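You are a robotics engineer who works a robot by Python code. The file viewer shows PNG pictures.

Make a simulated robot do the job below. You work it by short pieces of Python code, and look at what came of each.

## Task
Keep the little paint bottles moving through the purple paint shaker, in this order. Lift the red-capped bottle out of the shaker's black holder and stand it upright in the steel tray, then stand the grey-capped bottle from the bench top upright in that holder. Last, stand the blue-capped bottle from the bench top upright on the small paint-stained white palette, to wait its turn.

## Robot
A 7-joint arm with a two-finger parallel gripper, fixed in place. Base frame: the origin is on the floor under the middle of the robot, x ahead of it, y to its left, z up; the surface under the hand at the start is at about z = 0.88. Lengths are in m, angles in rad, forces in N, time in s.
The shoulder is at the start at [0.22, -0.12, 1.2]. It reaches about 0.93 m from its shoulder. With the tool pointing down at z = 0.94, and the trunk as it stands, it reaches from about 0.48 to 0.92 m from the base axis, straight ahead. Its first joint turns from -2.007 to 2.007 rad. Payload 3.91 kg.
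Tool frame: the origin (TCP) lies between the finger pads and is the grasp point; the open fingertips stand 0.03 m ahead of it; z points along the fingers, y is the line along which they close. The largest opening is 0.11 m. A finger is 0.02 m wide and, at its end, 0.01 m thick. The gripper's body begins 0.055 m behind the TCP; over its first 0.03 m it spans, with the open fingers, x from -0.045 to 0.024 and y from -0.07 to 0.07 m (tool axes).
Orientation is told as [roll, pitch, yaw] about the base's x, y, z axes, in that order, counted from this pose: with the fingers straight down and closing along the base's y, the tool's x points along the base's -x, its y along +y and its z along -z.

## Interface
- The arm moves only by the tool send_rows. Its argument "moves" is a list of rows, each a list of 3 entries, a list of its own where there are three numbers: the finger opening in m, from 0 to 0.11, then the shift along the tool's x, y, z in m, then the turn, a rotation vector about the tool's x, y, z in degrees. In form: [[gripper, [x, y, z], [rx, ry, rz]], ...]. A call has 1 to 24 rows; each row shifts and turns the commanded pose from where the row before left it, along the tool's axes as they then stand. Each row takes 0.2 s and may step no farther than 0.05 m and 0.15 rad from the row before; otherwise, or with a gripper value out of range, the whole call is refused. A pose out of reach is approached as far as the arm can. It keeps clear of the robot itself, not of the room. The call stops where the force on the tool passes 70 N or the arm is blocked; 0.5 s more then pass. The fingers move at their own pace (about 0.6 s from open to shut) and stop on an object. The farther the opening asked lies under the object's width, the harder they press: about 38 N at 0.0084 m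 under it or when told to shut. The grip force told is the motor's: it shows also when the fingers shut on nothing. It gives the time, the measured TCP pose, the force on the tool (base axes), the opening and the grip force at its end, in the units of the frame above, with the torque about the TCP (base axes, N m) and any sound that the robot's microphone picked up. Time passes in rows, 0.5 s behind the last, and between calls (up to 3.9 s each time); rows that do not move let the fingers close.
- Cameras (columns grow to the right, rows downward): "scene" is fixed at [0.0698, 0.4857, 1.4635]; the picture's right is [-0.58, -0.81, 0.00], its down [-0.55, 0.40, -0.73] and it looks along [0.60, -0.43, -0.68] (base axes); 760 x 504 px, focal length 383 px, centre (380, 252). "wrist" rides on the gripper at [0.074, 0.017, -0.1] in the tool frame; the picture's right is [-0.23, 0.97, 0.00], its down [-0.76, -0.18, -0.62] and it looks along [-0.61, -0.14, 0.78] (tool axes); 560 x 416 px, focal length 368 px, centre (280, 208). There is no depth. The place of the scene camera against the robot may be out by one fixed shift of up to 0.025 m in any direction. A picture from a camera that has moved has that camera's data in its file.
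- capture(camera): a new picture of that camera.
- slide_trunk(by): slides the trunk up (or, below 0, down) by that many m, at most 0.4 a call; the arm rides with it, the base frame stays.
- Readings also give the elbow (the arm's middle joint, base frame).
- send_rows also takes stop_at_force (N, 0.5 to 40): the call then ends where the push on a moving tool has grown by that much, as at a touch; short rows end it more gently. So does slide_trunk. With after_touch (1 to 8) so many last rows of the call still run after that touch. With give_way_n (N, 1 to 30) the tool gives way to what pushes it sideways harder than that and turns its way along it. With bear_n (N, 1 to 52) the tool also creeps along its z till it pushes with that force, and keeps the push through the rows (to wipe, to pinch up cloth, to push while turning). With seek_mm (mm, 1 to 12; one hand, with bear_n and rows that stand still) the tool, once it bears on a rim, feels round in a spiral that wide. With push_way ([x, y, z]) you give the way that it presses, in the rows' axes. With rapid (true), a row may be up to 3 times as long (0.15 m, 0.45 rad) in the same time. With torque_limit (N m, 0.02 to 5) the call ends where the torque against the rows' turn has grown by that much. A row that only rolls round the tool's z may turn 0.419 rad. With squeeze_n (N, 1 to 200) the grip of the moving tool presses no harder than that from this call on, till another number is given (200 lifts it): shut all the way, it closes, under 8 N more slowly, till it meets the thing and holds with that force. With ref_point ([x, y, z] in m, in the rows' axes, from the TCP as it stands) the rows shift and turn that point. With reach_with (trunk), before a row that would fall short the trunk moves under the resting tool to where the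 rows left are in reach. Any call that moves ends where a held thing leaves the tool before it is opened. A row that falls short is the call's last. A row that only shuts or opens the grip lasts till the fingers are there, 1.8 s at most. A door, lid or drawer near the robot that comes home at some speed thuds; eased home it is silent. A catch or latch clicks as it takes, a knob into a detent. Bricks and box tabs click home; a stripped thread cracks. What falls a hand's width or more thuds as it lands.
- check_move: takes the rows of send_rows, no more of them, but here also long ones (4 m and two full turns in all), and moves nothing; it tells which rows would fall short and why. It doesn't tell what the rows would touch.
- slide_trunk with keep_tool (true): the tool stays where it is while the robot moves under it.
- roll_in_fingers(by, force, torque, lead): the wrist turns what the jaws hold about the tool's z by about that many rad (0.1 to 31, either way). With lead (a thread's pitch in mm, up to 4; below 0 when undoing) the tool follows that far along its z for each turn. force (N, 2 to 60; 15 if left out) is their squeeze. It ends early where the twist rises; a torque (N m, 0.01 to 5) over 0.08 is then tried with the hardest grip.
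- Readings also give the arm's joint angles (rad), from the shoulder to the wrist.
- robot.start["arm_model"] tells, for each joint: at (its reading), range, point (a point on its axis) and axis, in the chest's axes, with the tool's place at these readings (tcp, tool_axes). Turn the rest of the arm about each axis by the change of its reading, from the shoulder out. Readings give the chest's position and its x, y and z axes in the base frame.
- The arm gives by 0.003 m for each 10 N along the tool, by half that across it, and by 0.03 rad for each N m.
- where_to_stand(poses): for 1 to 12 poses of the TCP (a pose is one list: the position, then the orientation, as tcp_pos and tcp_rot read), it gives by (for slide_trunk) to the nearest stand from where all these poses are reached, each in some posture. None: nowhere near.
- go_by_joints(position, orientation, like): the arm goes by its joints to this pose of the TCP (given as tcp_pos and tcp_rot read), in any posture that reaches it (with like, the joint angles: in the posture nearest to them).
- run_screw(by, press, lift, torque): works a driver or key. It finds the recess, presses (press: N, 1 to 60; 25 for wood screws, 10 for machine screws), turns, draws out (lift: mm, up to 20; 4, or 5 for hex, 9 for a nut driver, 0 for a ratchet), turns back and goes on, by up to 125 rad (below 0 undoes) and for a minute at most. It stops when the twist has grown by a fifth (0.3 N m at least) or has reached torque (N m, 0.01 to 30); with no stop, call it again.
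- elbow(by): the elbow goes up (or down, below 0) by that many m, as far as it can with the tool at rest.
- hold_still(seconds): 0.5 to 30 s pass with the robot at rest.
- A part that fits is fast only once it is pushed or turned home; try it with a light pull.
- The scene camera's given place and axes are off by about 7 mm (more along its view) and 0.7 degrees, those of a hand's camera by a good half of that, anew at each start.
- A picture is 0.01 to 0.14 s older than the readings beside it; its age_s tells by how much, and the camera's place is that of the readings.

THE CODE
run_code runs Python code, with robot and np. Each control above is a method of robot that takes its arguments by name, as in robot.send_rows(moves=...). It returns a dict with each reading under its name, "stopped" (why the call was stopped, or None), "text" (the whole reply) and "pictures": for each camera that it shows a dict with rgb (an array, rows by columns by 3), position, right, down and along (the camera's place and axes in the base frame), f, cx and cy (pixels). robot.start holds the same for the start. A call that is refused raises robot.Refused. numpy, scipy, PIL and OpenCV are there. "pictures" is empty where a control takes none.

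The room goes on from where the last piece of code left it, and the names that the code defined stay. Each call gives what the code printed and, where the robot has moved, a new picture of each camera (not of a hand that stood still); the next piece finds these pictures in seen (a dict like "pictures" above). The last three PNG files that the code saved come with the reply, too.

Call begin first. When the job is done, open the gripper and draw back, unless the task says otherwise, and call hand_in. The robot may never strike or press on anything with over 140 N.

Request:
begin()

```text
The code runs in /workdir/runs/start0.
t: 0.0
tcp_pos: [0.5129, 0.4255, 1.2311]
tcp_rot: [0.001, -0.001, 0.0]
contact_force: [0.5, -0.1, -0.7]
ft_torque: [-0.03, 0.02, 0.0]
opening: 0.1101
gripper_force: 0.1
joint angles: [-0.998, 0.723, 0.164, 1.037, -0.11, 1.389, 1.141]
elbow: [0.3687, 0.12, 1.4615]
trunk travel left (down, up): [-0.775, 0.215]
chest position: [0.2219, 0.0, 1.1992]
chest axes: [[1.0, 0.0, -0.0008], [0.0, 1.0, -0.0003], [0.0008, 0.0003, 1.0]]
at 0 s; pictures: scene, wrist
```

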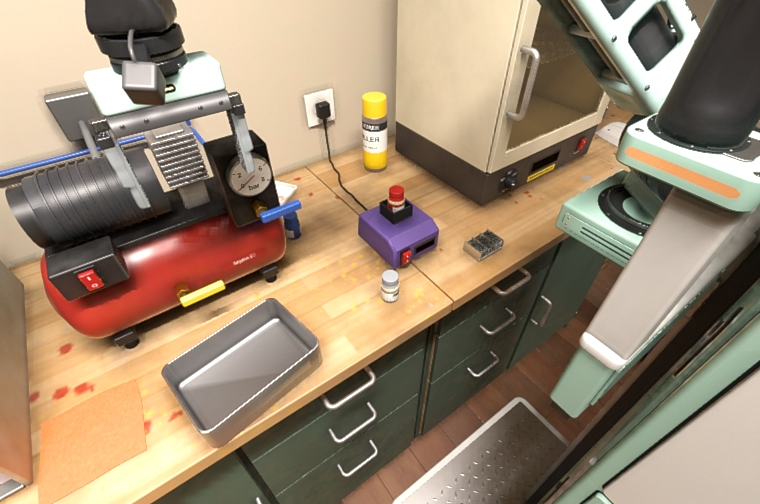

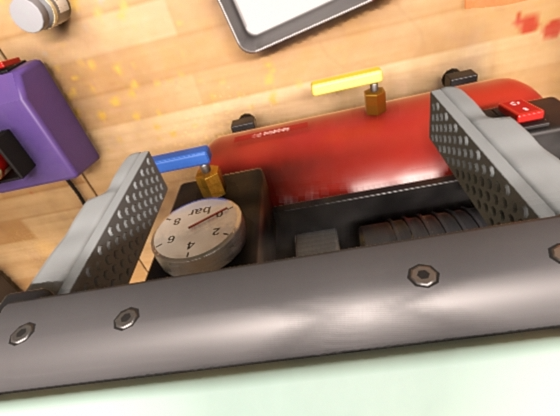

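```python
import numpy as np
from PIL import Image
s=robot.start
for k,v in s.items():
    if k!='pictures': print(k,v)
for c,p in s['pictures'].items():
    print(c,{k:(v if k!='rgb' else v.shape) for k,v in p.items()})
im=Image.fromarray(s['pictures']['scene']['rgb'])
im.resize((1520,1008),Image.LANCZOS).save('a.png')
im.crop((330,160,530,320)).resize((1200,960),Image.LANCZOS).save('b.png')
im.crop((540,80,700,220)).resize((1120,980),Image.LANCZOS).save('c.png')
```

```text
stopped None
text t: 0.0
tcp_pos: [0.5129, 0.4255, 1.2311]
tcp_rot: [0.001, -0.001, 0.0]
contact_force: [0.5, -0.1, -0.7]
ft_torque: [-0.03, 0.02, 0.0]
opening: 0.1101
gripper_force: 0.1
joint angles: [-0.998, 0.723, 0.164, 1.037, -0.11, 1.389, 1.141]
elbow: [0.3687, 0.12, 1.4615]
trunk travel left (down, up): [-0.775, 0.215]
chest position: [0.2219, 0.0, 1.1992]
chest axes: [[1.0, 0.0, -0.0008], [0.0, 1.0, -0.0003], [0.0008, 0.0003, 1.0]]
t 0.0
tcp_pos [0.5129, 0.4255, 1.2311]
tcp_rot [0.001, -0.001, 0.0]
contact_force [0.5, -0.1, -0.7]
ft_torque [-0.03, 0.02, 0.0]
opening 0.1101
gripper_force 0.1
joint angles [-0.998, 0.723, 0.164, 1.037, -0.11, 1.389, 1.141]
elbow [0.3687, 0.12, 1.4615]
trunk travel left (down, up) [-0.775, 0.215]
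chest position [0.2219, 0.0, 1.1992]
chest axes [[1.0, 0.0, -0.0008], [0.0, 1.0, -0.0003], [0.0008, 0.0003, 1.0]]
arm_model {'at': [-0.99798, 0.72292, 0.16336, 1.0369, -0.10961, 1.38963, 1.14092], 'range': [[-1.95477, 1.95477], [-0.31416, 2.70526], [-2.56563, 2.56563], [0.03491, 2.56563], [-2.86234, 2.86234], [-2.00713, 2.00713], [-3.00197, 3.00197]], 'point': [[-0.0009, -0.1203, -0.0996], [-0.001, -0.1203, 0.0004], [0.04, -0.0567, 0.0863], [0.1457, 0.1188, 0.2619], [0.1967, 0.22, 0.2796], [0.2911, 0.4258, 0.2382], [0.2911, 0.4258, 0.1682]], 'axis': [[0.0008, 0.0003, -1.0], [-0.8404, 0.542, -0.0005], [0.358, 0.5558, 0.7503], [-0.8954, 0.4322, 0.1071], [0.4101, 0.8942, -0.1797], [-0.909, 0.4168, -0.0006], [0.0007, 0.0002, -1.0]], 'slides': [False, False, False, False, False, False, False], 'tcp': [0.2912, 0.4258, 0.0332], 'tool_axes': [[-1.0, 0.0001, -0.0007], [0.0001, 1.0, 0.0002], [0.0007, 0.0002, -1.0]]}
scene {'position': array([0.0698, 0.4857, 1.4635]), 'right': array([-0.585 , -0.8111,  0.    ]), 'down': array([-0.5507,  0.3971, -0.7342]), 'along': array([ 0.5955, -0.4295, -0.6789]), 'f': 383.2, 'cx': 380.0, 'cy': 252.0, 'age_s': 0.092, 'rgb': (504, 760, 3)}
wrist {'position': array([0.4405, 0.4431, 1.3305]), 'right': array([ 2.265e-01,  9.740e-01, -8.000e-04]), 'down': array([ 0.7617, -0.1765,  0.6234]), 'along': array([ 0.6071, -0.1418, -0.7819]), 'f': 368.3, 'cx': 280.0, 'cy': 208.0, 'age_s': 0.089, 'rgb': (416, 560, 3)}
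at 0 s; pictures: a.png, b.png, c.png
```

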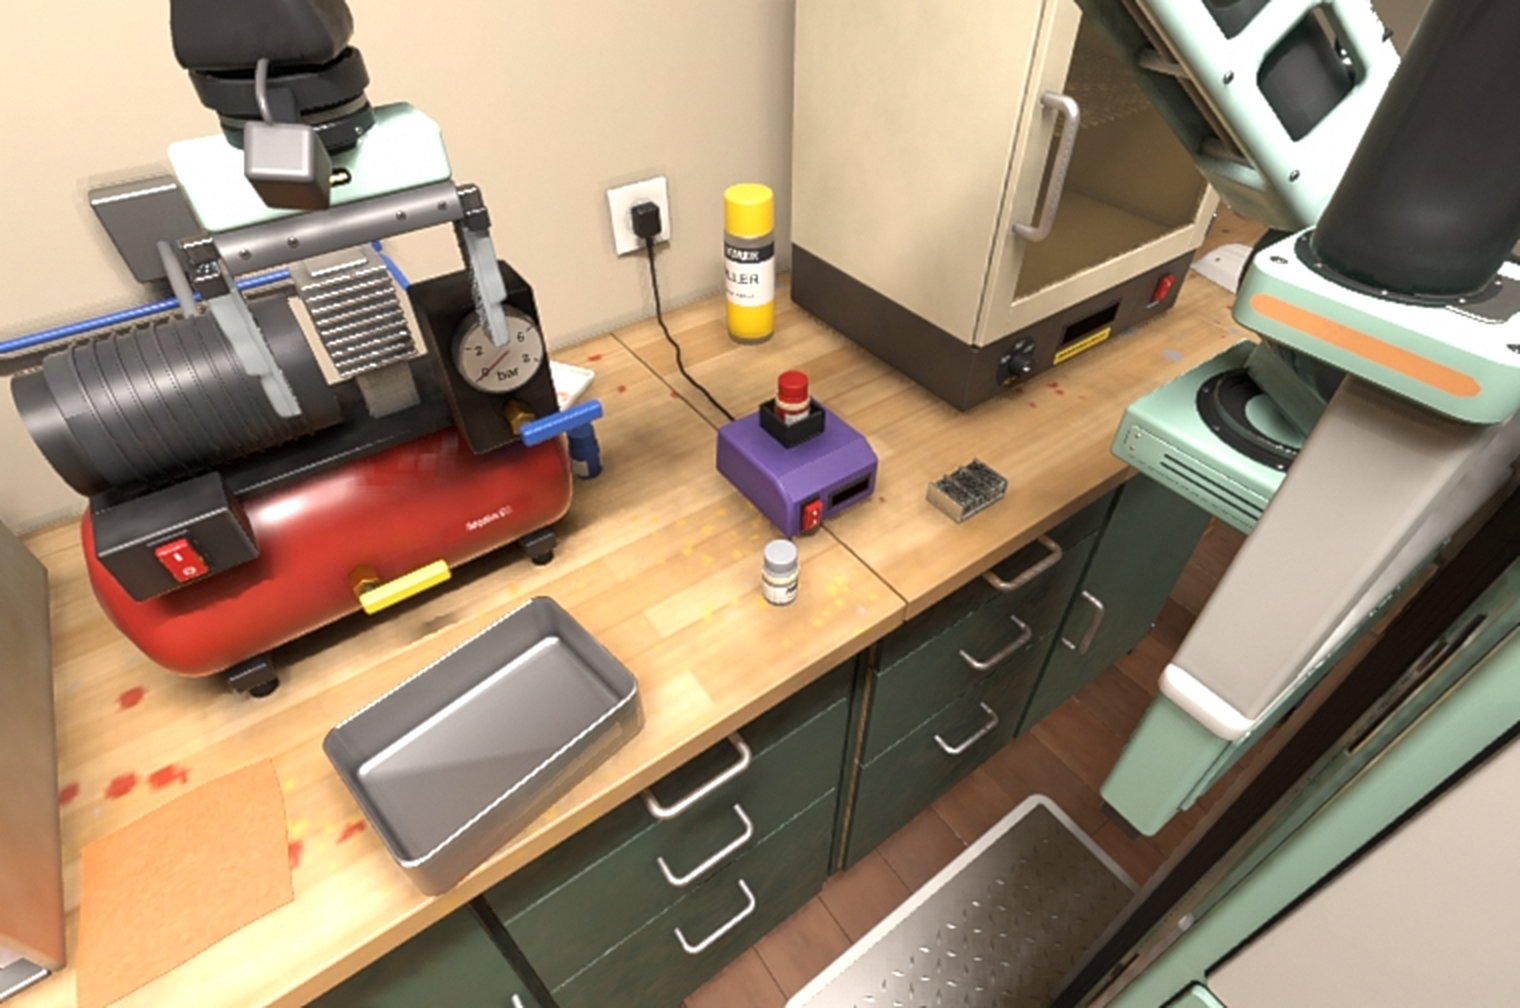

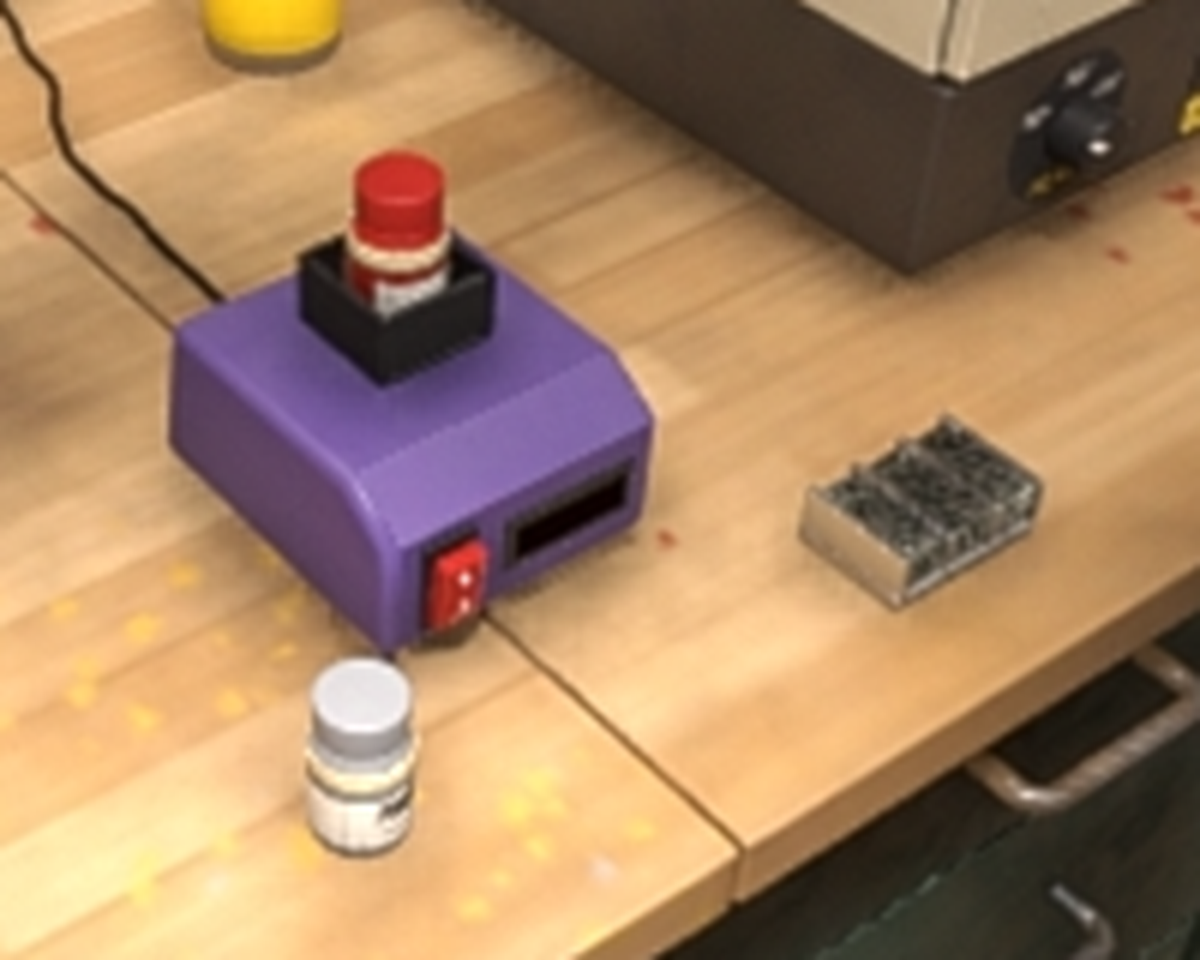

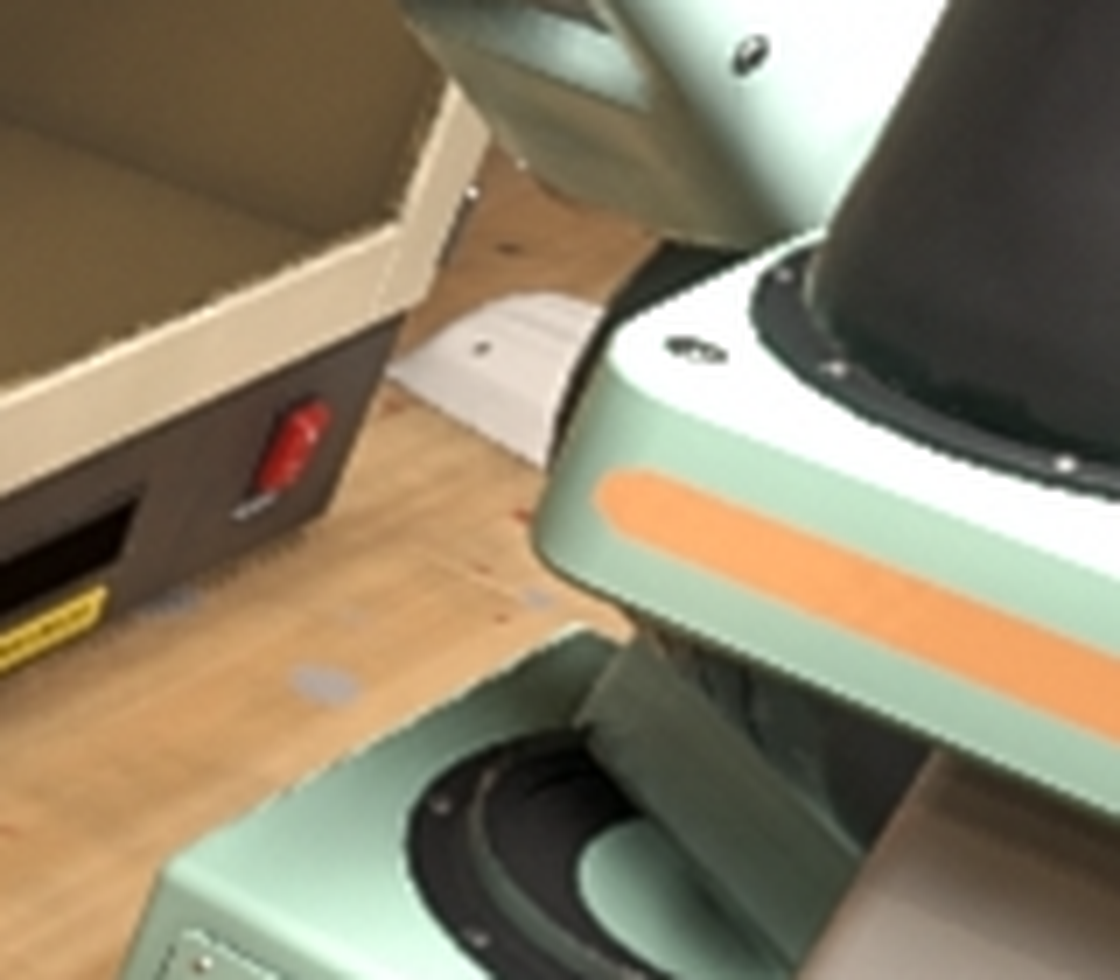

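```python
from scipy.spatial.transform import Rotation as Rot
def ray(p,u,v):
    d=np.array(p['along'])+np.array(p['right'])*(u-p['cx'])/p['f']+np.array(p['down'])*(v-p['cy'])/p['f']
    return np.array(p['position']),d/np.linalg.norm(d)
def onz(p,u,v,z):
    o,d=ray(p,u,v); return o+d*(z-o[2])/d[2]
def proj(p,X):
    d=np.array(X)-np.array(p['position']); a=d@np.array(p['along'])
    return np.array([p['cx']+p['f']*(d@np.array(p['right']))/a, p['cy']+p['f']*(d@np.array(p['down']))/a])
def tri(rs):
    A=np.zeros((3,3));b=np.zeros(3)
    for o,d in rs:
        M=np.eye(3)-np.outer(d,d);A+=M;b+=M@o
    X=np.linalg.solve(A,b)
    return X,[round(float(np.linalg.norm(np.cross(X-o,d))),4) for o,d in rs]
S=s['pictures']['scene'];W0=s['pictures']['wrist']
np.set_printoptions(precision=4,suppress=True)
for n,(u,v,z) in dict(grey=(390,297,.88),shakerFL=(395,268,.88),shakerBL=(359,234,.88),shakerFR=(437,247,.88),blue=(293,235,.88),pal=(285,190,.88),can=(375,166,.88),oven=(482,205,.88),ovenB=(396,150,.88),edge=(453,301,.88),edge2=(238,446,.88),tray1=(163,373,.93),tray2=(272,299,.93),tray3=(319,343,.93),tray4=(209,434,.93),foot=(270,280,.88),foot2=(130,346,.88),wall=(307,167,.88),staples=(483,250,.88)).items():
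    print(n,onz(S,u,v,z))
print('grey cap',tri([ray(S,390.2,276),ray(W0,32,12)]))
print('gauge',tri([ray(S,249,175),ray(W0,197,229)]))
print('valve',tri([ray(S,263,218),ray(W0,208,154)]))
print('yellow',tri([ray(S,224,285),ray(W0,313,89)]))
im.crop((230,140,350,260)).resize((1080,1080),Image.LANCZOS).save('b.png')
```

```text
grey [0.463  0.1776 0.88  ]
shakerFL [0.5218 0.12   0.88  ]
shakerBL [0.6615 0.1202 0.88  ]
shakerFR [0.5193 0.0016 0.88  ]
blue [0.7494 0.2483 0.88  ]
pal [0.9341 0.1808 0.88  ]
can [ 0.8946 -0.0909  0.88  ]
oven [ 0.5725 -0.2021  0.88  ]
ovenB [ 0.9359 -0.2011  0.88  ]
edge [0.3821 0.0831 0.88  ]
edge2 [0.3661 0.5257 0.88  ]
tray1 [0.5108 0.5766 0.93  ]
tray2 [0.5505 0.3801 0.93  ]
tray3 [0.4186 0.3568 0.93  ]
tray4 [0.3787 0.5485 0.93  ]
foot [0.6458 0.3522 0.88  ]
foot2 [0.6418 0.6196 0.88  ]
wall [1.0073 0.0752 0.88  ]
staples [ 0.4511 -0.0758  0.88  ]
grey cap (array([0.4583, 0.1885, 0.9425]), [0.0079, 0.0079])
gauge (array([0.5728, 0.3591, 1.1673]), [0.0025, 0.0025])
valve (array([0.5624, 0.358 , 1.0953]), [0.0024, 0.0024])
yellow (array([0.5732, 0.444 , 0.9884]), [0.0, 0.0])
at 0 s; pictures: b.png
```

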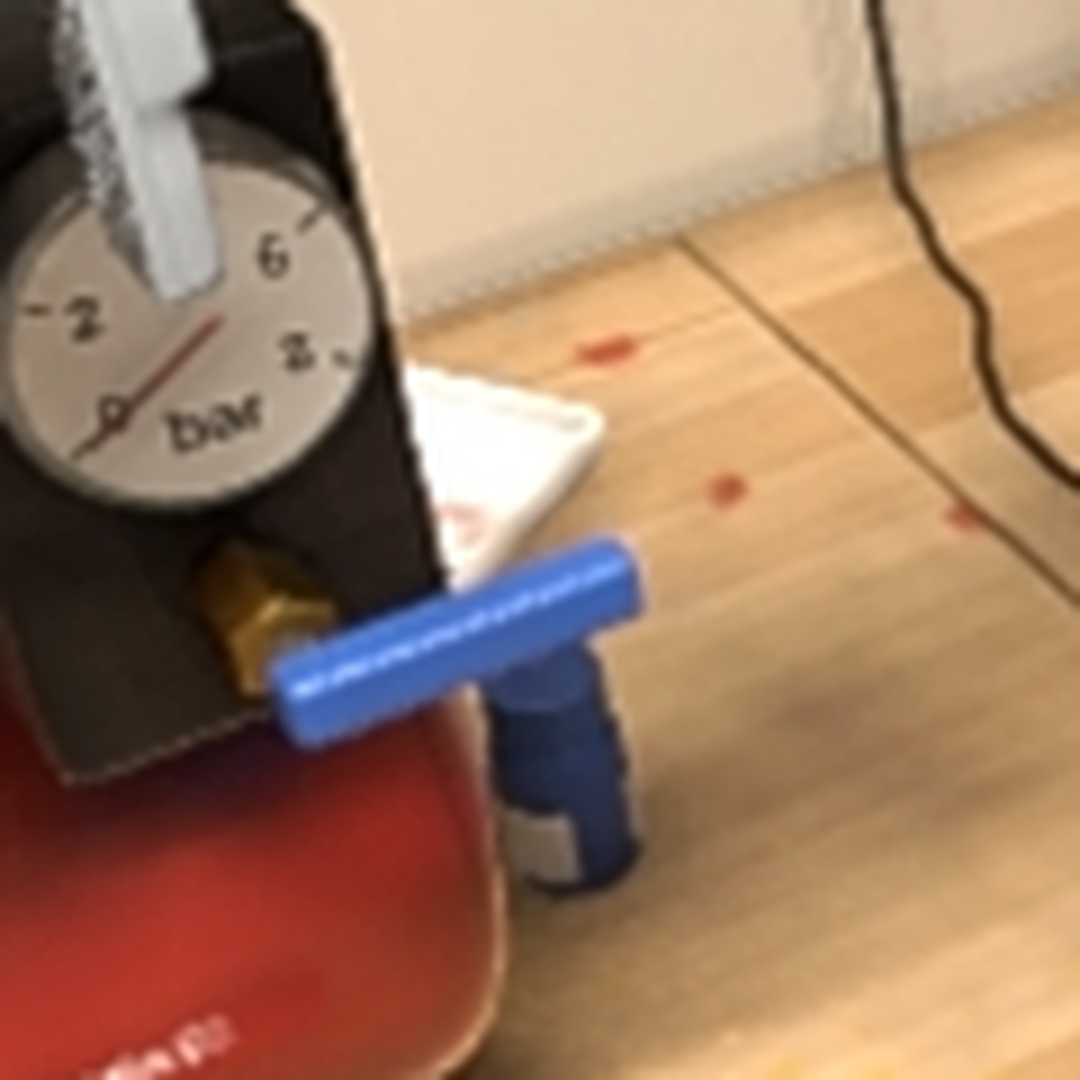

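```python
R0=np.diag([-1.,1,-1])
def Rof(rpy): return Rot.from_euler('xyz',rpy).as_matrix()@R0
def rpyof(R): return Rot.from_matrix(R@R0.T).as_euler('xyz')
st={'last':s,'cp':np.array(s['tcp_pos']),'cR':Rof([0,0,0]),'g':0.11}
def mkrows(p0,Ra,wps,g,step=0.04,astep=0.12):
    rows=[];p=np.array(p0,float);R=Ra.copy()
    for (p1,R1) in wps:
        p1=np.array(p1,float)
        if R1 is None: R1=R
        rv=Rot.from_matrix(R.T@R1).as_rotvec()
        n=max(1,int(np.ceil(np.linalg.norm(p1-p)/step-1e-9)),int(np.ceil(np.linalg.norm(rv)/astep-1e-9)))
        d=(p1-p)/n
        for i in range(n):
            rows.append([float(g),[float(x) for x in R.T@d],[float(x) for x in np.degrees(rv/n)]])
            R=R@Rot.from_rotvec(rv/n).as_matrix()
        p=p1
    return rows,p,R
def brief(r):
    print({k:r.get(k) for k in ['t','tcp_pos','tcp_rot','contact_force','ft_torque','opening','gripper_force','elbow','joint angles','stopped']})
    ex=[l for l in r['text'].split('\n') if not any(l.startswith(k) for k in ['t:','tcp_','contact_force','ft_torque','opening','gripper_force','joint angles','elbow','trunk travel','chest'])]
    if ex: print('  ',ex)
def cur():
    r=st['last'];return np.array(r['tcp_pos']),Rof(r['tcp_rot'])
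def go(wps,g=None,step=0.04,astep=0.12,sync=False,quiet=False,**kw):
    if g is None: g=st['g']
    st['g']=g
    if sync: st['cp'],st['cR']=cur()
    rows,p,R=mkrows(st['cp'],st['cR'],wps,g,step,astep)
    for i in range(0,len(rows),24):
        r=robot.send_rows(moves=rows[i:i+24],**kw);st['last']=r
        if r['stopped']:
            st['cp'],st['cR']=cur();brief(r);return r
    st['cp'],st['cR']=p,R
    if not quiet: brief(r); print('   err',np.array(r['tcp_pos'])-p)
    return r
def chk(wps):
    rows,p,R=mkrows(st['cp'],st['cR'],wps,st['g'],step=10,astep=10)
    r=robot.check_move(moves=rows);print(r['text'])
views={}
def cap(name,cam='wrist'):
    p=robot.capture(camera=cam)['pictures'][cam];views[name]=p;return p
def show(p,fn,box=None,k=2):
    im=Image.fromarray(p['rgb'])
    if box: im=im.crop(box)
    im.resize((int(im.width*k),int(im.height*k)),Image.BICUBIC).save(fn)
views['w0']=W0;views['s0']=S
chk([([0.48,0.40,1.27],None),([0.48,0.12,1.27],None)])
go([([0.48,0.40,1.27],None),([0.48,0.12,1.27],None)])
show(cap('w1'),'a.png')
```

```text
every row is in reach
{'t': 3.0, 'tcp_pos': [0.4782, 0.1198, 1.2717], 'tcp_rot': [0.001, 0.001, 0.0], 'contact_force': [0.2, -0.4, 0.6], 'ft_torque': [0.04, -0.03, 0.02], 'opening': 0.1101, 'gripper_force': 0.0, 'elbow': [0.2401, -0.0987, 1.5812], 'joint angles': [-0.677, -0.024, 0.072, 2.021, 0.002, 1.145, 0.745], 'stopped': None}
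   ["joints allow a turn about the tool's z of: [2.269, -3.665]"]
   err [-0.0018 -0.0002  0.0017]
at 3 s; pictures: scene, wrist, a.png
```

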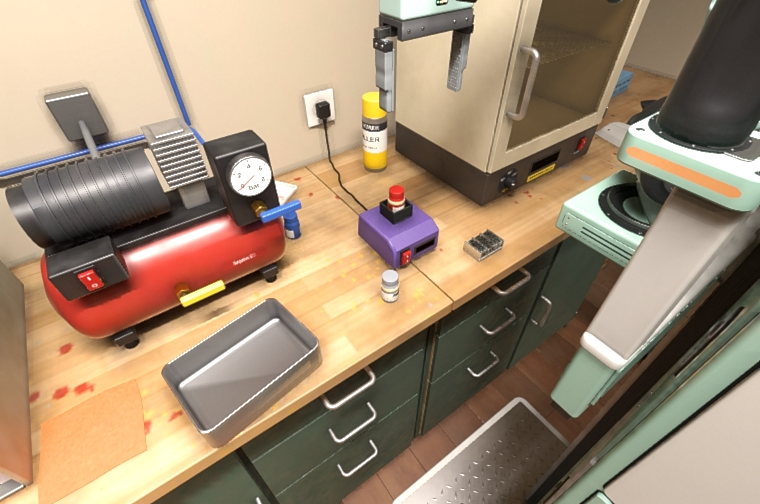

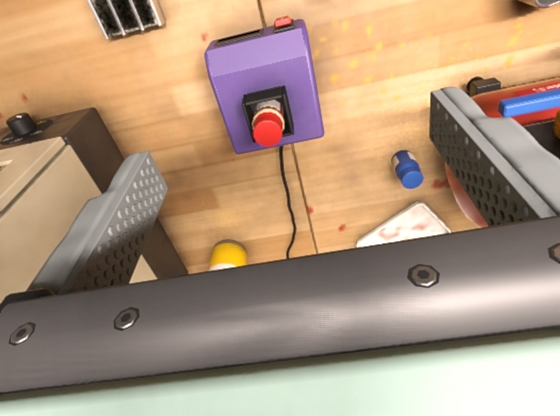

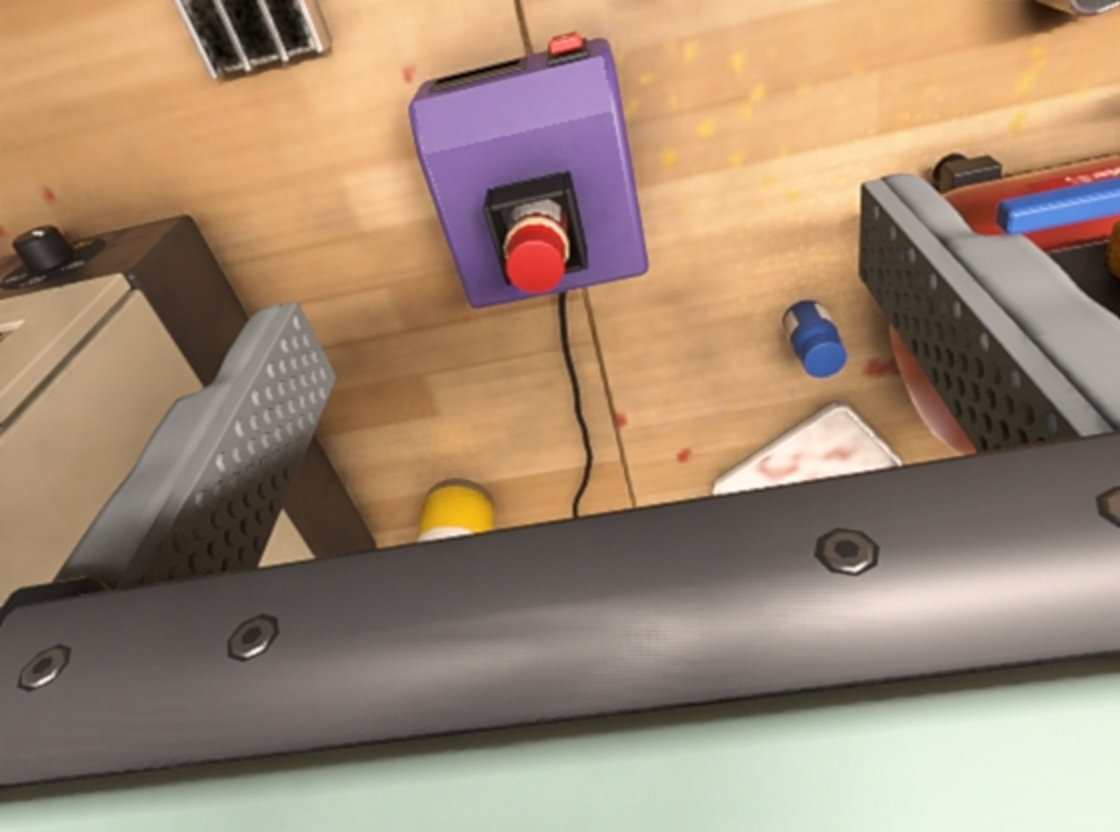

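```python
views['s1']=cap('s1','scene')
go([([0.66,0.12,1.20],None)])
show(cap('w2'),'a.png')
go([([0.76,0.12,1.15],None)])
show(cap('w3'),'b.png')
```

```text
{'t': 5.0, 'tcp_pos': [0.6615, 0.1192, 1.2015], 'tcp_rot': [0.001, 0.001, 0.0], 'contact_force': [-0.4, -0.1, -0.2], 'ft_torque': [-0.01, 0.02, -0.02], 'opening': 0.1101, 'gripper_force': 0.0, 'elbow': [0.3822, -0.0296, 1.5344], 'joint angles': [-0.51, 0.407, -0.014, 1.66, 0.007, 1.075, 0.494], 'stopped': None}
   ["joints allow a turn about the tool's z of: [3.316, -4.363]"]
   err [ 0.0015 -0.0008  0.0015]
{'t': 6.1, 'tcp_pos': [0.7593, 0.1202, 1.1515], 'tcp_rot': [0.0, 0.002, 0.0], 'contact_force': [-0.3, 0.4, 0.1], 'ft_torque': [0.04, -0.01, -0.02], 'opening': 0.1101, 'gripper_force': 0.0, 'elbow': [0.4618, -0.0083, 1.4733], 'joint angles': [-0.433, 0.681, -0.021, 1.347, 0.016, 1.115, 0.41], 'stopped': None}
   ["joints allow a turn about the tool's z of: [3.142, -4.014]"]
   err [-0.0007  0.0002  0.0015]
at 6 s; pictures: scene, wrist, a.png, b.png
```

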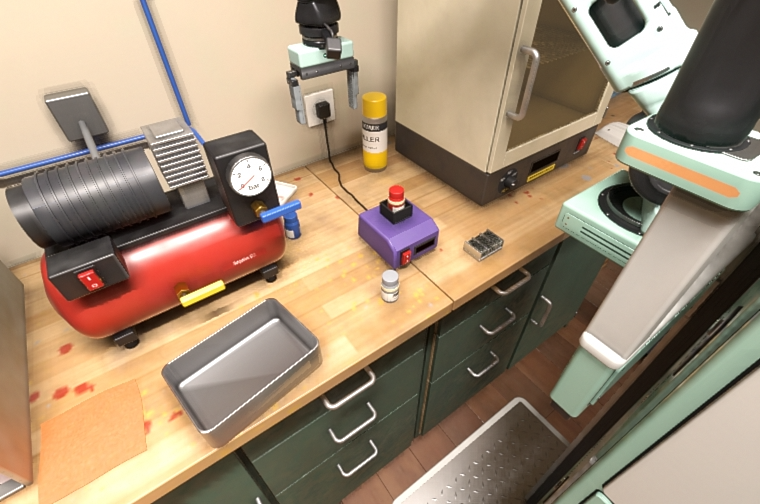

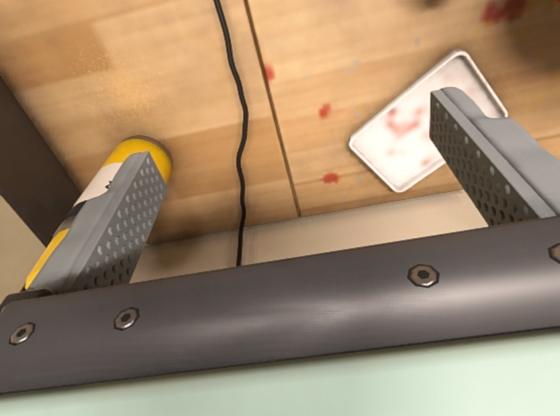

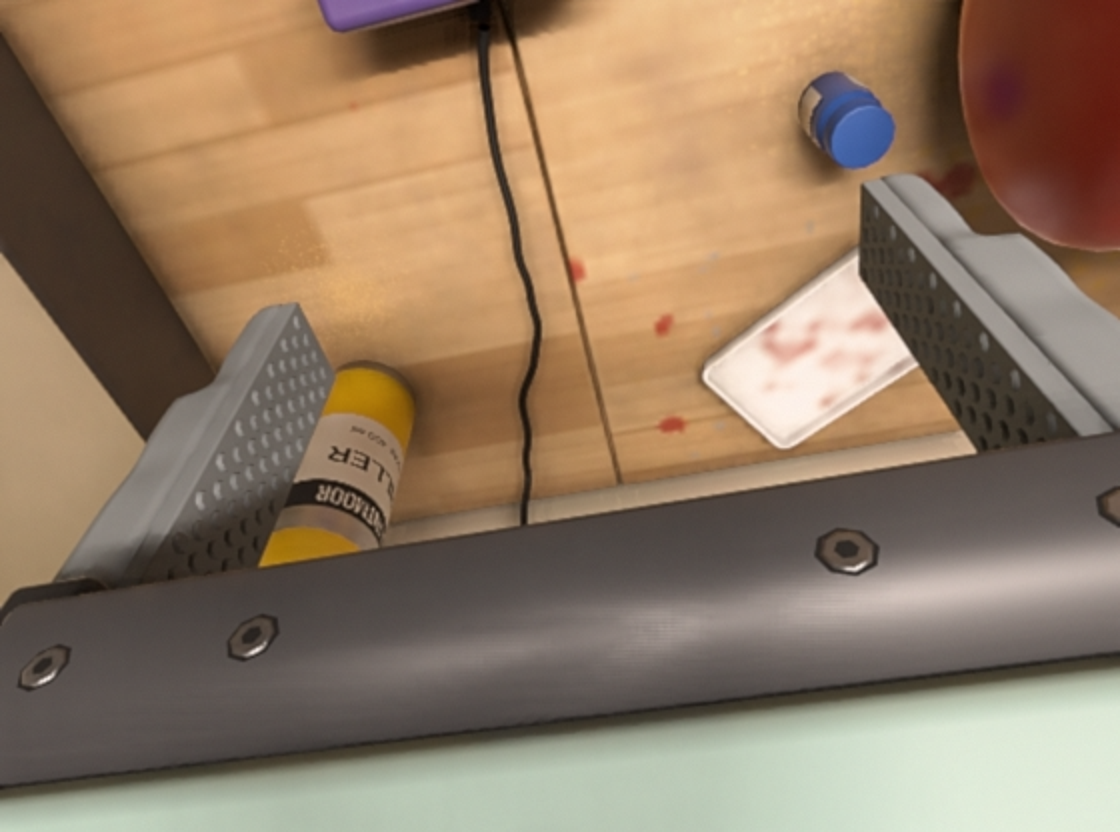

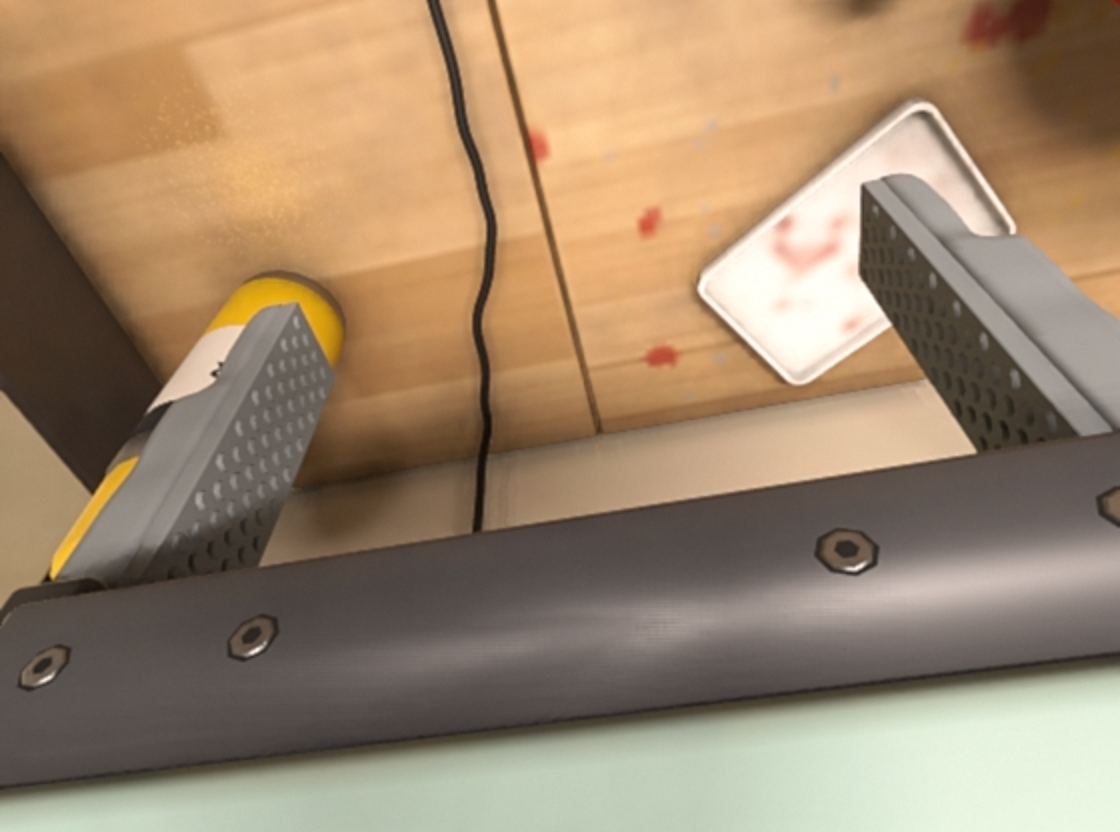

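```python
def T(**kw): return tri([ray(views[k],u,v) for k,(u,v) in kw.items()])
print('spot1',T(w1=(342,227.5),w2=(332,162),w3=(325,110.5)))
print('spot2',T(w2=(336,212),w3=(330.5,178),s1=(297.5,178.5)))
print('spot2w',T(w2=(336,212),w3=(330.5,178)))
print('spot3',T(w1=(311,210),w2=(289,135),w3=(269.5,73)))
print('wall seam',T(w2=(310,241.5),w3=(300,216)))
print('pal corner L',T(w1=(357,244),w2=(351,188),w3=(349,143)))
print('pal corner far',T(w2=(392,223.5),w3=(399,192)))
print('pal corner near',T(w1=(420,202),w3=(460,50)))
print('blue cap',T(w1=(412,179),w2=(431,68)))
print('red cap',T(w1=(268,132.5),s1=(396.5,190.5)))
go([([0.56,0.07,1.15],None)])
show(cap('w4'),'a.png')
go([([0.50,0.07,1.12],None)])
show(cap('w5'),'b.png')
```

```text
spot1 (array([0.8548, 0.1456, 0.8786]), [0.0009, 0.0008, 0.0017])
spot2 (array([0.9237, 0.1405, 0.9046]), [0.0037, 0.0002, 0.0039])
spot2w (array([0.9401, 0.1394, 0.8806]), [0.0011, 0.0011])
spot3 (array([0.8036, 0.0982, 0.8775]), [0.0002, 0.0009, 0.0011])
wall seam (array([0.9927, 0.0915, 0.8777]), [0.0014, 0.0014])
pal corner L (array([0.897 , 0.1659, 0.8842]), [0.0009, 0.0024, 0.0016])
pal corner far (array([0.965 , 0.215 , 0.8989]), [0.001, 0.001])
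pal corner near (array([0.8195, 0.2779, 0.8885]), [0.0011, 0.0011])
blue cap (array([0.7366, 0.2532, 0.9319]), [0.0004, 0.0004])
red cap (array([0.5666, 0.0868, 1.04  ]), [0.0004, 0.0004])
{'t': 8.3, 'tcp_pos': [0.5598, 0.0702, 1.1526], 'tcp_rot': [0.0, 0.0, 0.0], 'contact_force': [-0.9, -0.3, -0.8], 'ft_torque': [0.01, 0.01, -0.01], 'opening': 0.1101, 'gripper_force': 0.0, 'elbow': [0.324, -0.0618, 1.5651], 'joint angles': [-0.513, 0.215, 0.0, 2.121, 0.0, 0.808, 0.513], 'stopped': None}
   ["joints allow a turn about the tool's z of: [2.618, -4.712]"]
   err [-0.0002  0.0002  0.0026]
{'t': 9.2, 'tcp_pos': [0.4984, 0.0717, 1.1209], 'tcp_rot': [0.0, -0.001, -0.001], 'contact_force': [-0.4, 0.5, -0.6], 'ft_torque': [-0.01, -0.02, -0.02], 'opening': 0.1101, 'gripper_force': 0.1, 'elbow': [0.3026, -0.0636, 1.5716], 'joint angles': [-0.578, 0.164, 0.031, 2.314, -0.009, 0.661, 0.614], 'stopped': None}
   ["joints allow a turn about the tool's z of: [3.142, -4.887]"]
   err [-0.0016  0.0017  0.0009]
at 9 s; pictures: scene, wrist, a.png, b.png
```

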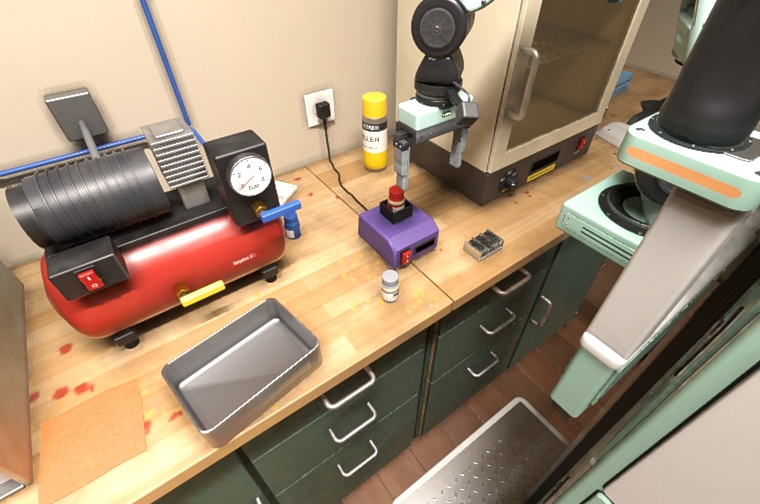

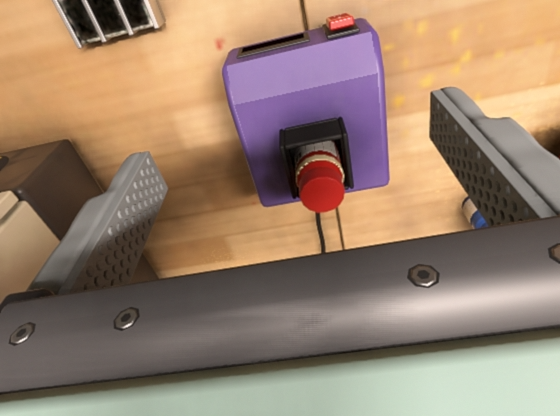

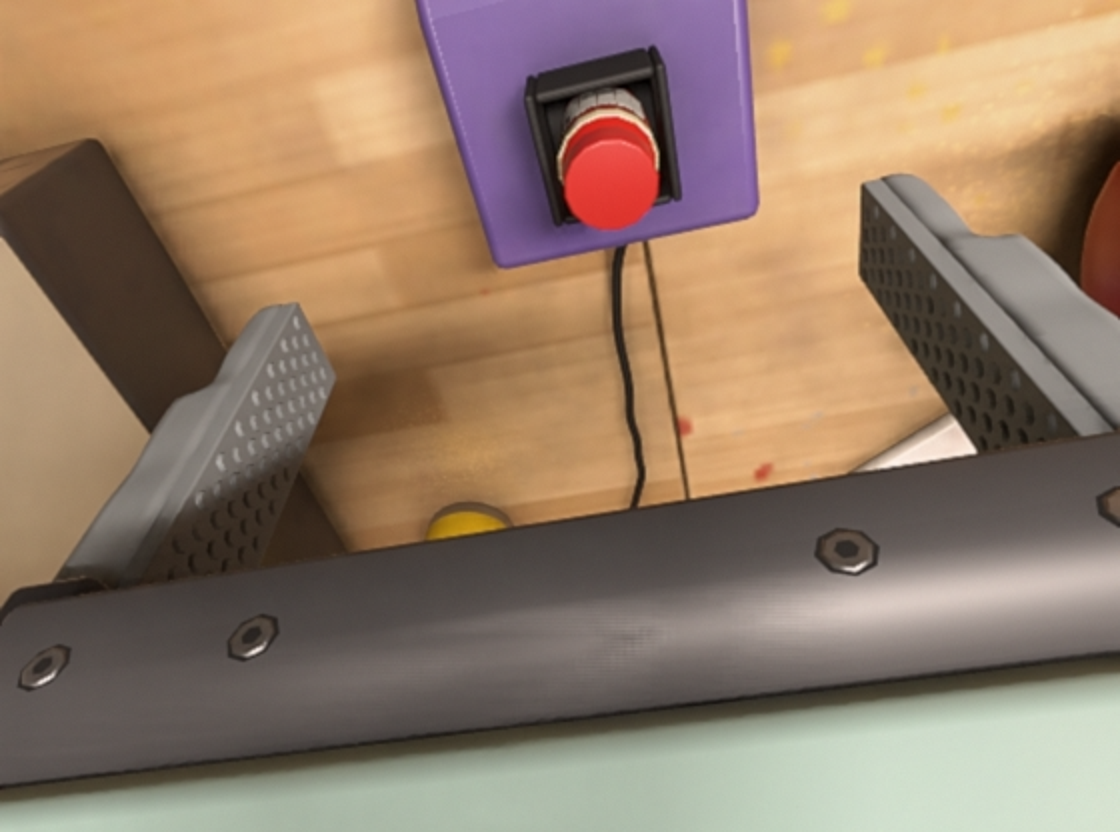

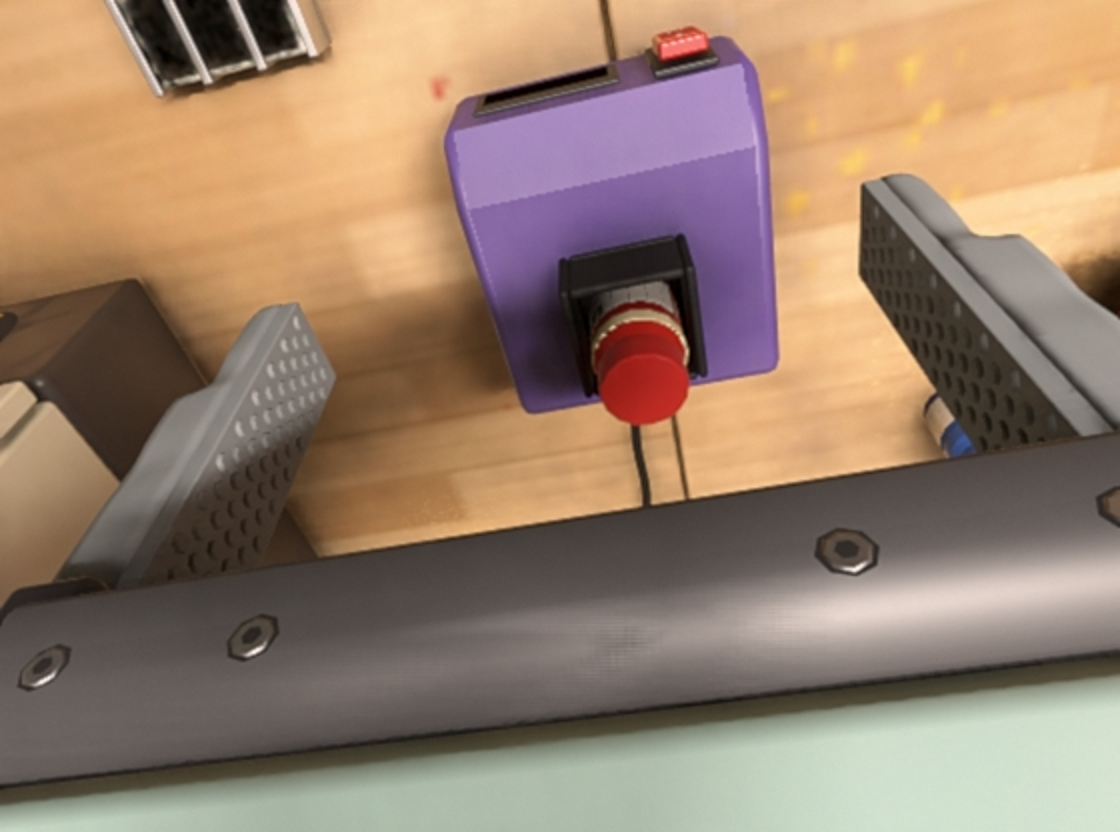

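```python
print('red cap',T(w1=(268,132.5),w4=(305.7,92.3),w5=(322,191.7)))
print('holder near-left top',T(w1=(243,100.5),w4=(263.5,46),w5=(281,146)))
print('holder far-right top',T(w1=(293,134),w4=(340,99),w5=(353,187)))
print('shaker back L',T(w1=(235.5,152),w4=(249.5,132.5),w5=(263,205)))
print('shaker back R',T(w1=(323.5,136),w4=(378,107.5),w5=(388,184)))
for k in ['w1','w4','w5']: print(k,{a:b for a,b in views[k].items() if a!='rgb'})
p,R=cur()
for y in (-.055,.055):
  for x in (-.01,.01):
    print(x,y,proj(views['w5'],p+R@np.array([x,y,0.03])))
show(views['w4'],'a.png',(245,10,365,130),9)
show(views['w5'],'b.png',(260,105,380,225),9)
```

```text
red cap (array([0.5797, 0.0823, 1.0127]), [0.0003, 0.0004, 0.0003])
holder near-left top (array([0.5513, 0.0602, 0.9863]), [0.0022, 0.0009, 0.0013])
holder far-right top (array([0.6015, 0.1059, 0.9848]), [0.0001, 0.0003, 0.0003])
shaker back L (array([0.6278, 0.0251, 0.9511]), [0.0009, 0.0007, 0.0002])
shaker back R (array([0.6321, 0.1397, 0.9484]), [0.0007, 0.0005, 0.0004])
w1 {'position': array([0.4058, 0.1361, 1.3698]), 'right': array([0.2274, 0.9739, 0.0002]), 'down': array([ 0.762 , -0.178 ,  0.6226]), 'along': array([ 0.6063, -0.1414, -0.7826]), 'f': 368.3, 'cx': 280.0, 'cy': 208.0, 'age_s': 0.088}
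w4 {'position': array([0.4867, 0.0861, 1.2515]), 'right': array([0.2278, 0.9737, 0.0008]), 'down': array([ 0.7627, -0.1789,  0.6216]), 'along': array([ 0.6053, -0.141 , -0.7834]), 'f': 368.3, 'cx': 280.0, 'cy': 208.0, 'age_s': 0.073}
w5 {'position': array([0.426 , 0.0884, 1.2205]), 'right': array([0.2283, 0.9736, 0.0007]), 'down': array([ 0.7612, -0.1789,  0.6233]), 'along': array([ 0.607 , -0.1417, -0.7819]), 'f': 368.3, 'cx': 280.0, 'cy': 208.0, 'age_s': 0.077}
-0.01 -0.055 [163.4559 196.0479]
0.01 -0.055 [142.7824 157.4983]
-0.01 0.055 [421.3453 145.3355]
0.01 0.055 [421.6415  97.7208]
at 9 s; pictures: a.png, b.png
```

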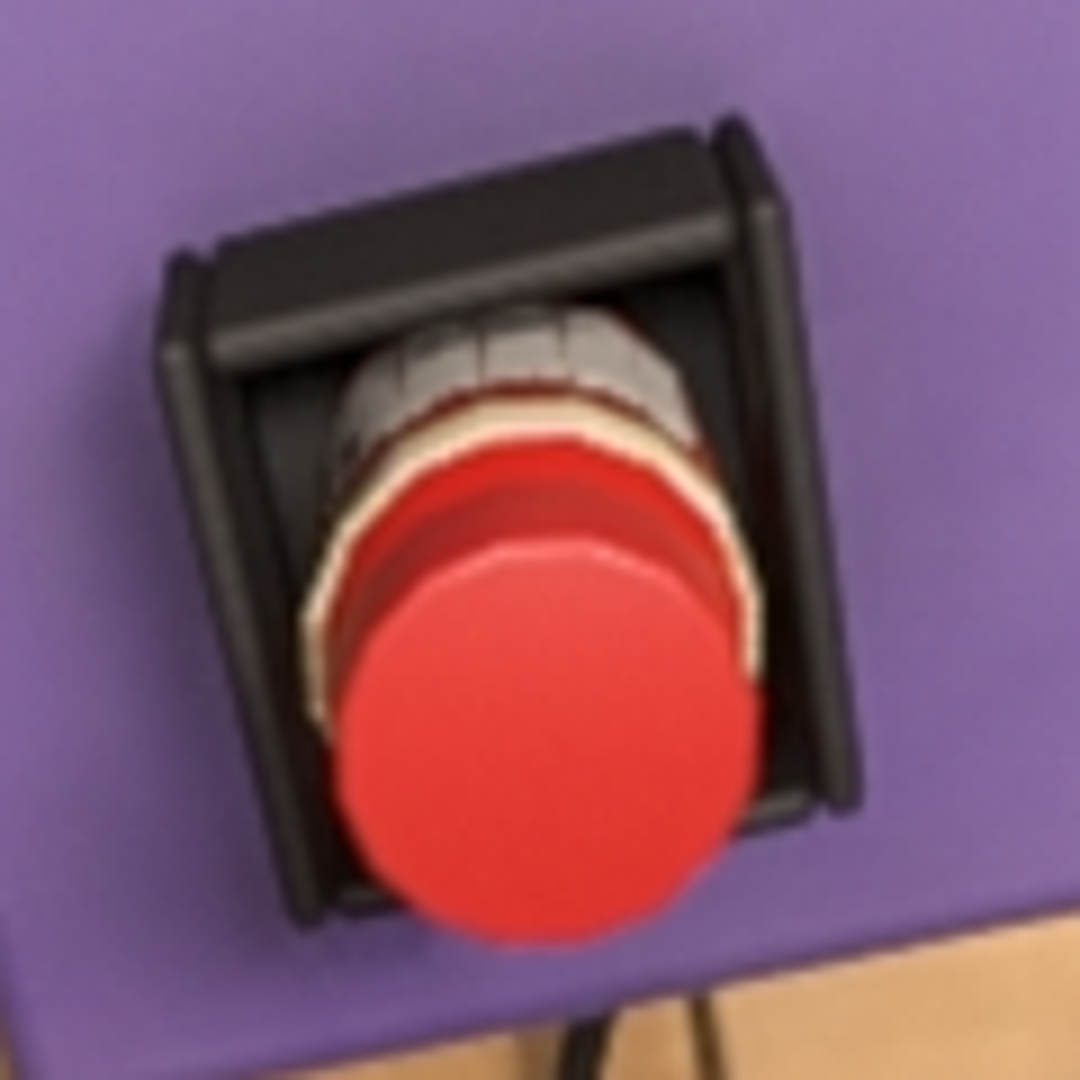

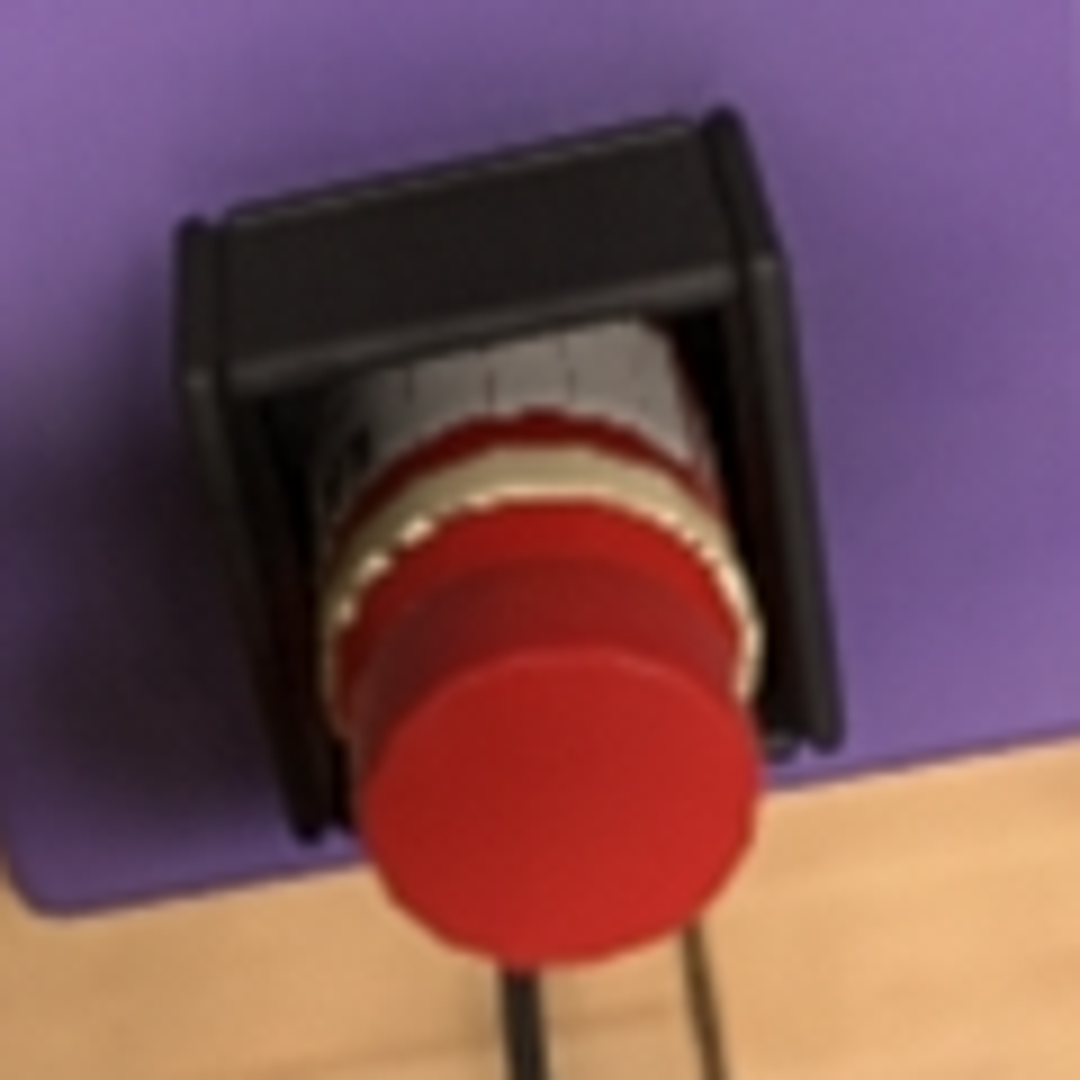

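```python
poses={}
def capw(name):
    p=cap(name); poses[name]=cur(); return p
poses['w5']=cur()
poses['w4']=(np.array([0.5598,0.0702,1.1526]),Rof([0,0,0]))
poses['w1']=(np.array([0.4782,0.1198,1.2717]),Rof([0.001,0.001,0]))
poses['w2']=(np.array([0.6615,0.1192,1.2015]),Rof([0.001,0.001,0]))
poses['w3']=(np.array([0.7593,0.1202,1.1515]),Rof([0.0,0.002,0]))
go([([0.575,0.03,1.15],Rof([0,0,1.4]))])
show(capw('w6'),'a.png')
go([([0.575,0.08,1.16],Rof([0,0,0])),([0.575,0.13,1.15],Rof([0,0,-1.4]))])
show(capw('w7'),'b.png')
```

```text
{'t': 12.0, 'tcp_pos': [0.5763, 0.0308, 1.1526], 'tcp_rot': [0.0, 0.006, 1.4], 'contact_force': [0.7, -0.2, 0.8], 'ft_torque': [0.03, -0.03, 0.0], 'opening': 0.1101, 'gripper_force': 0.1, 'elbow': [0.3306, -0.0846, 1.5651], 'joint angles': [-0.255, 0.209, 0.169, 2.131, -0.054, 0.805, -0.942], 'stopped': None}
   ["joints allow a turn about the tool's z of: [4.189, -3.142]"]
   err [0.0013 0.0008 0.0026]
{'t': 17.2, 'tcp_pos': [0.5757, 0.1309, 1.1513], 'tcp_rot': [-0.003, 0.0, -1.397], 'contact_force': [-0.4, -0.1, -1.0], 'ft_torque': [-0.01, -0.01, 0.0], 'opening': 0.1101, 'gripper_force': 0.1, 'elbow': [0.3309, -0.0113, 1.5524], 'joint angles': [-0.838, 0.325, -0.265, 1.974, 0.113, 0.859, 1.911], 'stopped': None}
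   ["joints allow a turn about the tool's z of: [1.571, -6.109]"]
   err [0.0007 0.0009 0.0013]
at 17 s; pictures: scene, wrist, a.png, b.png
```

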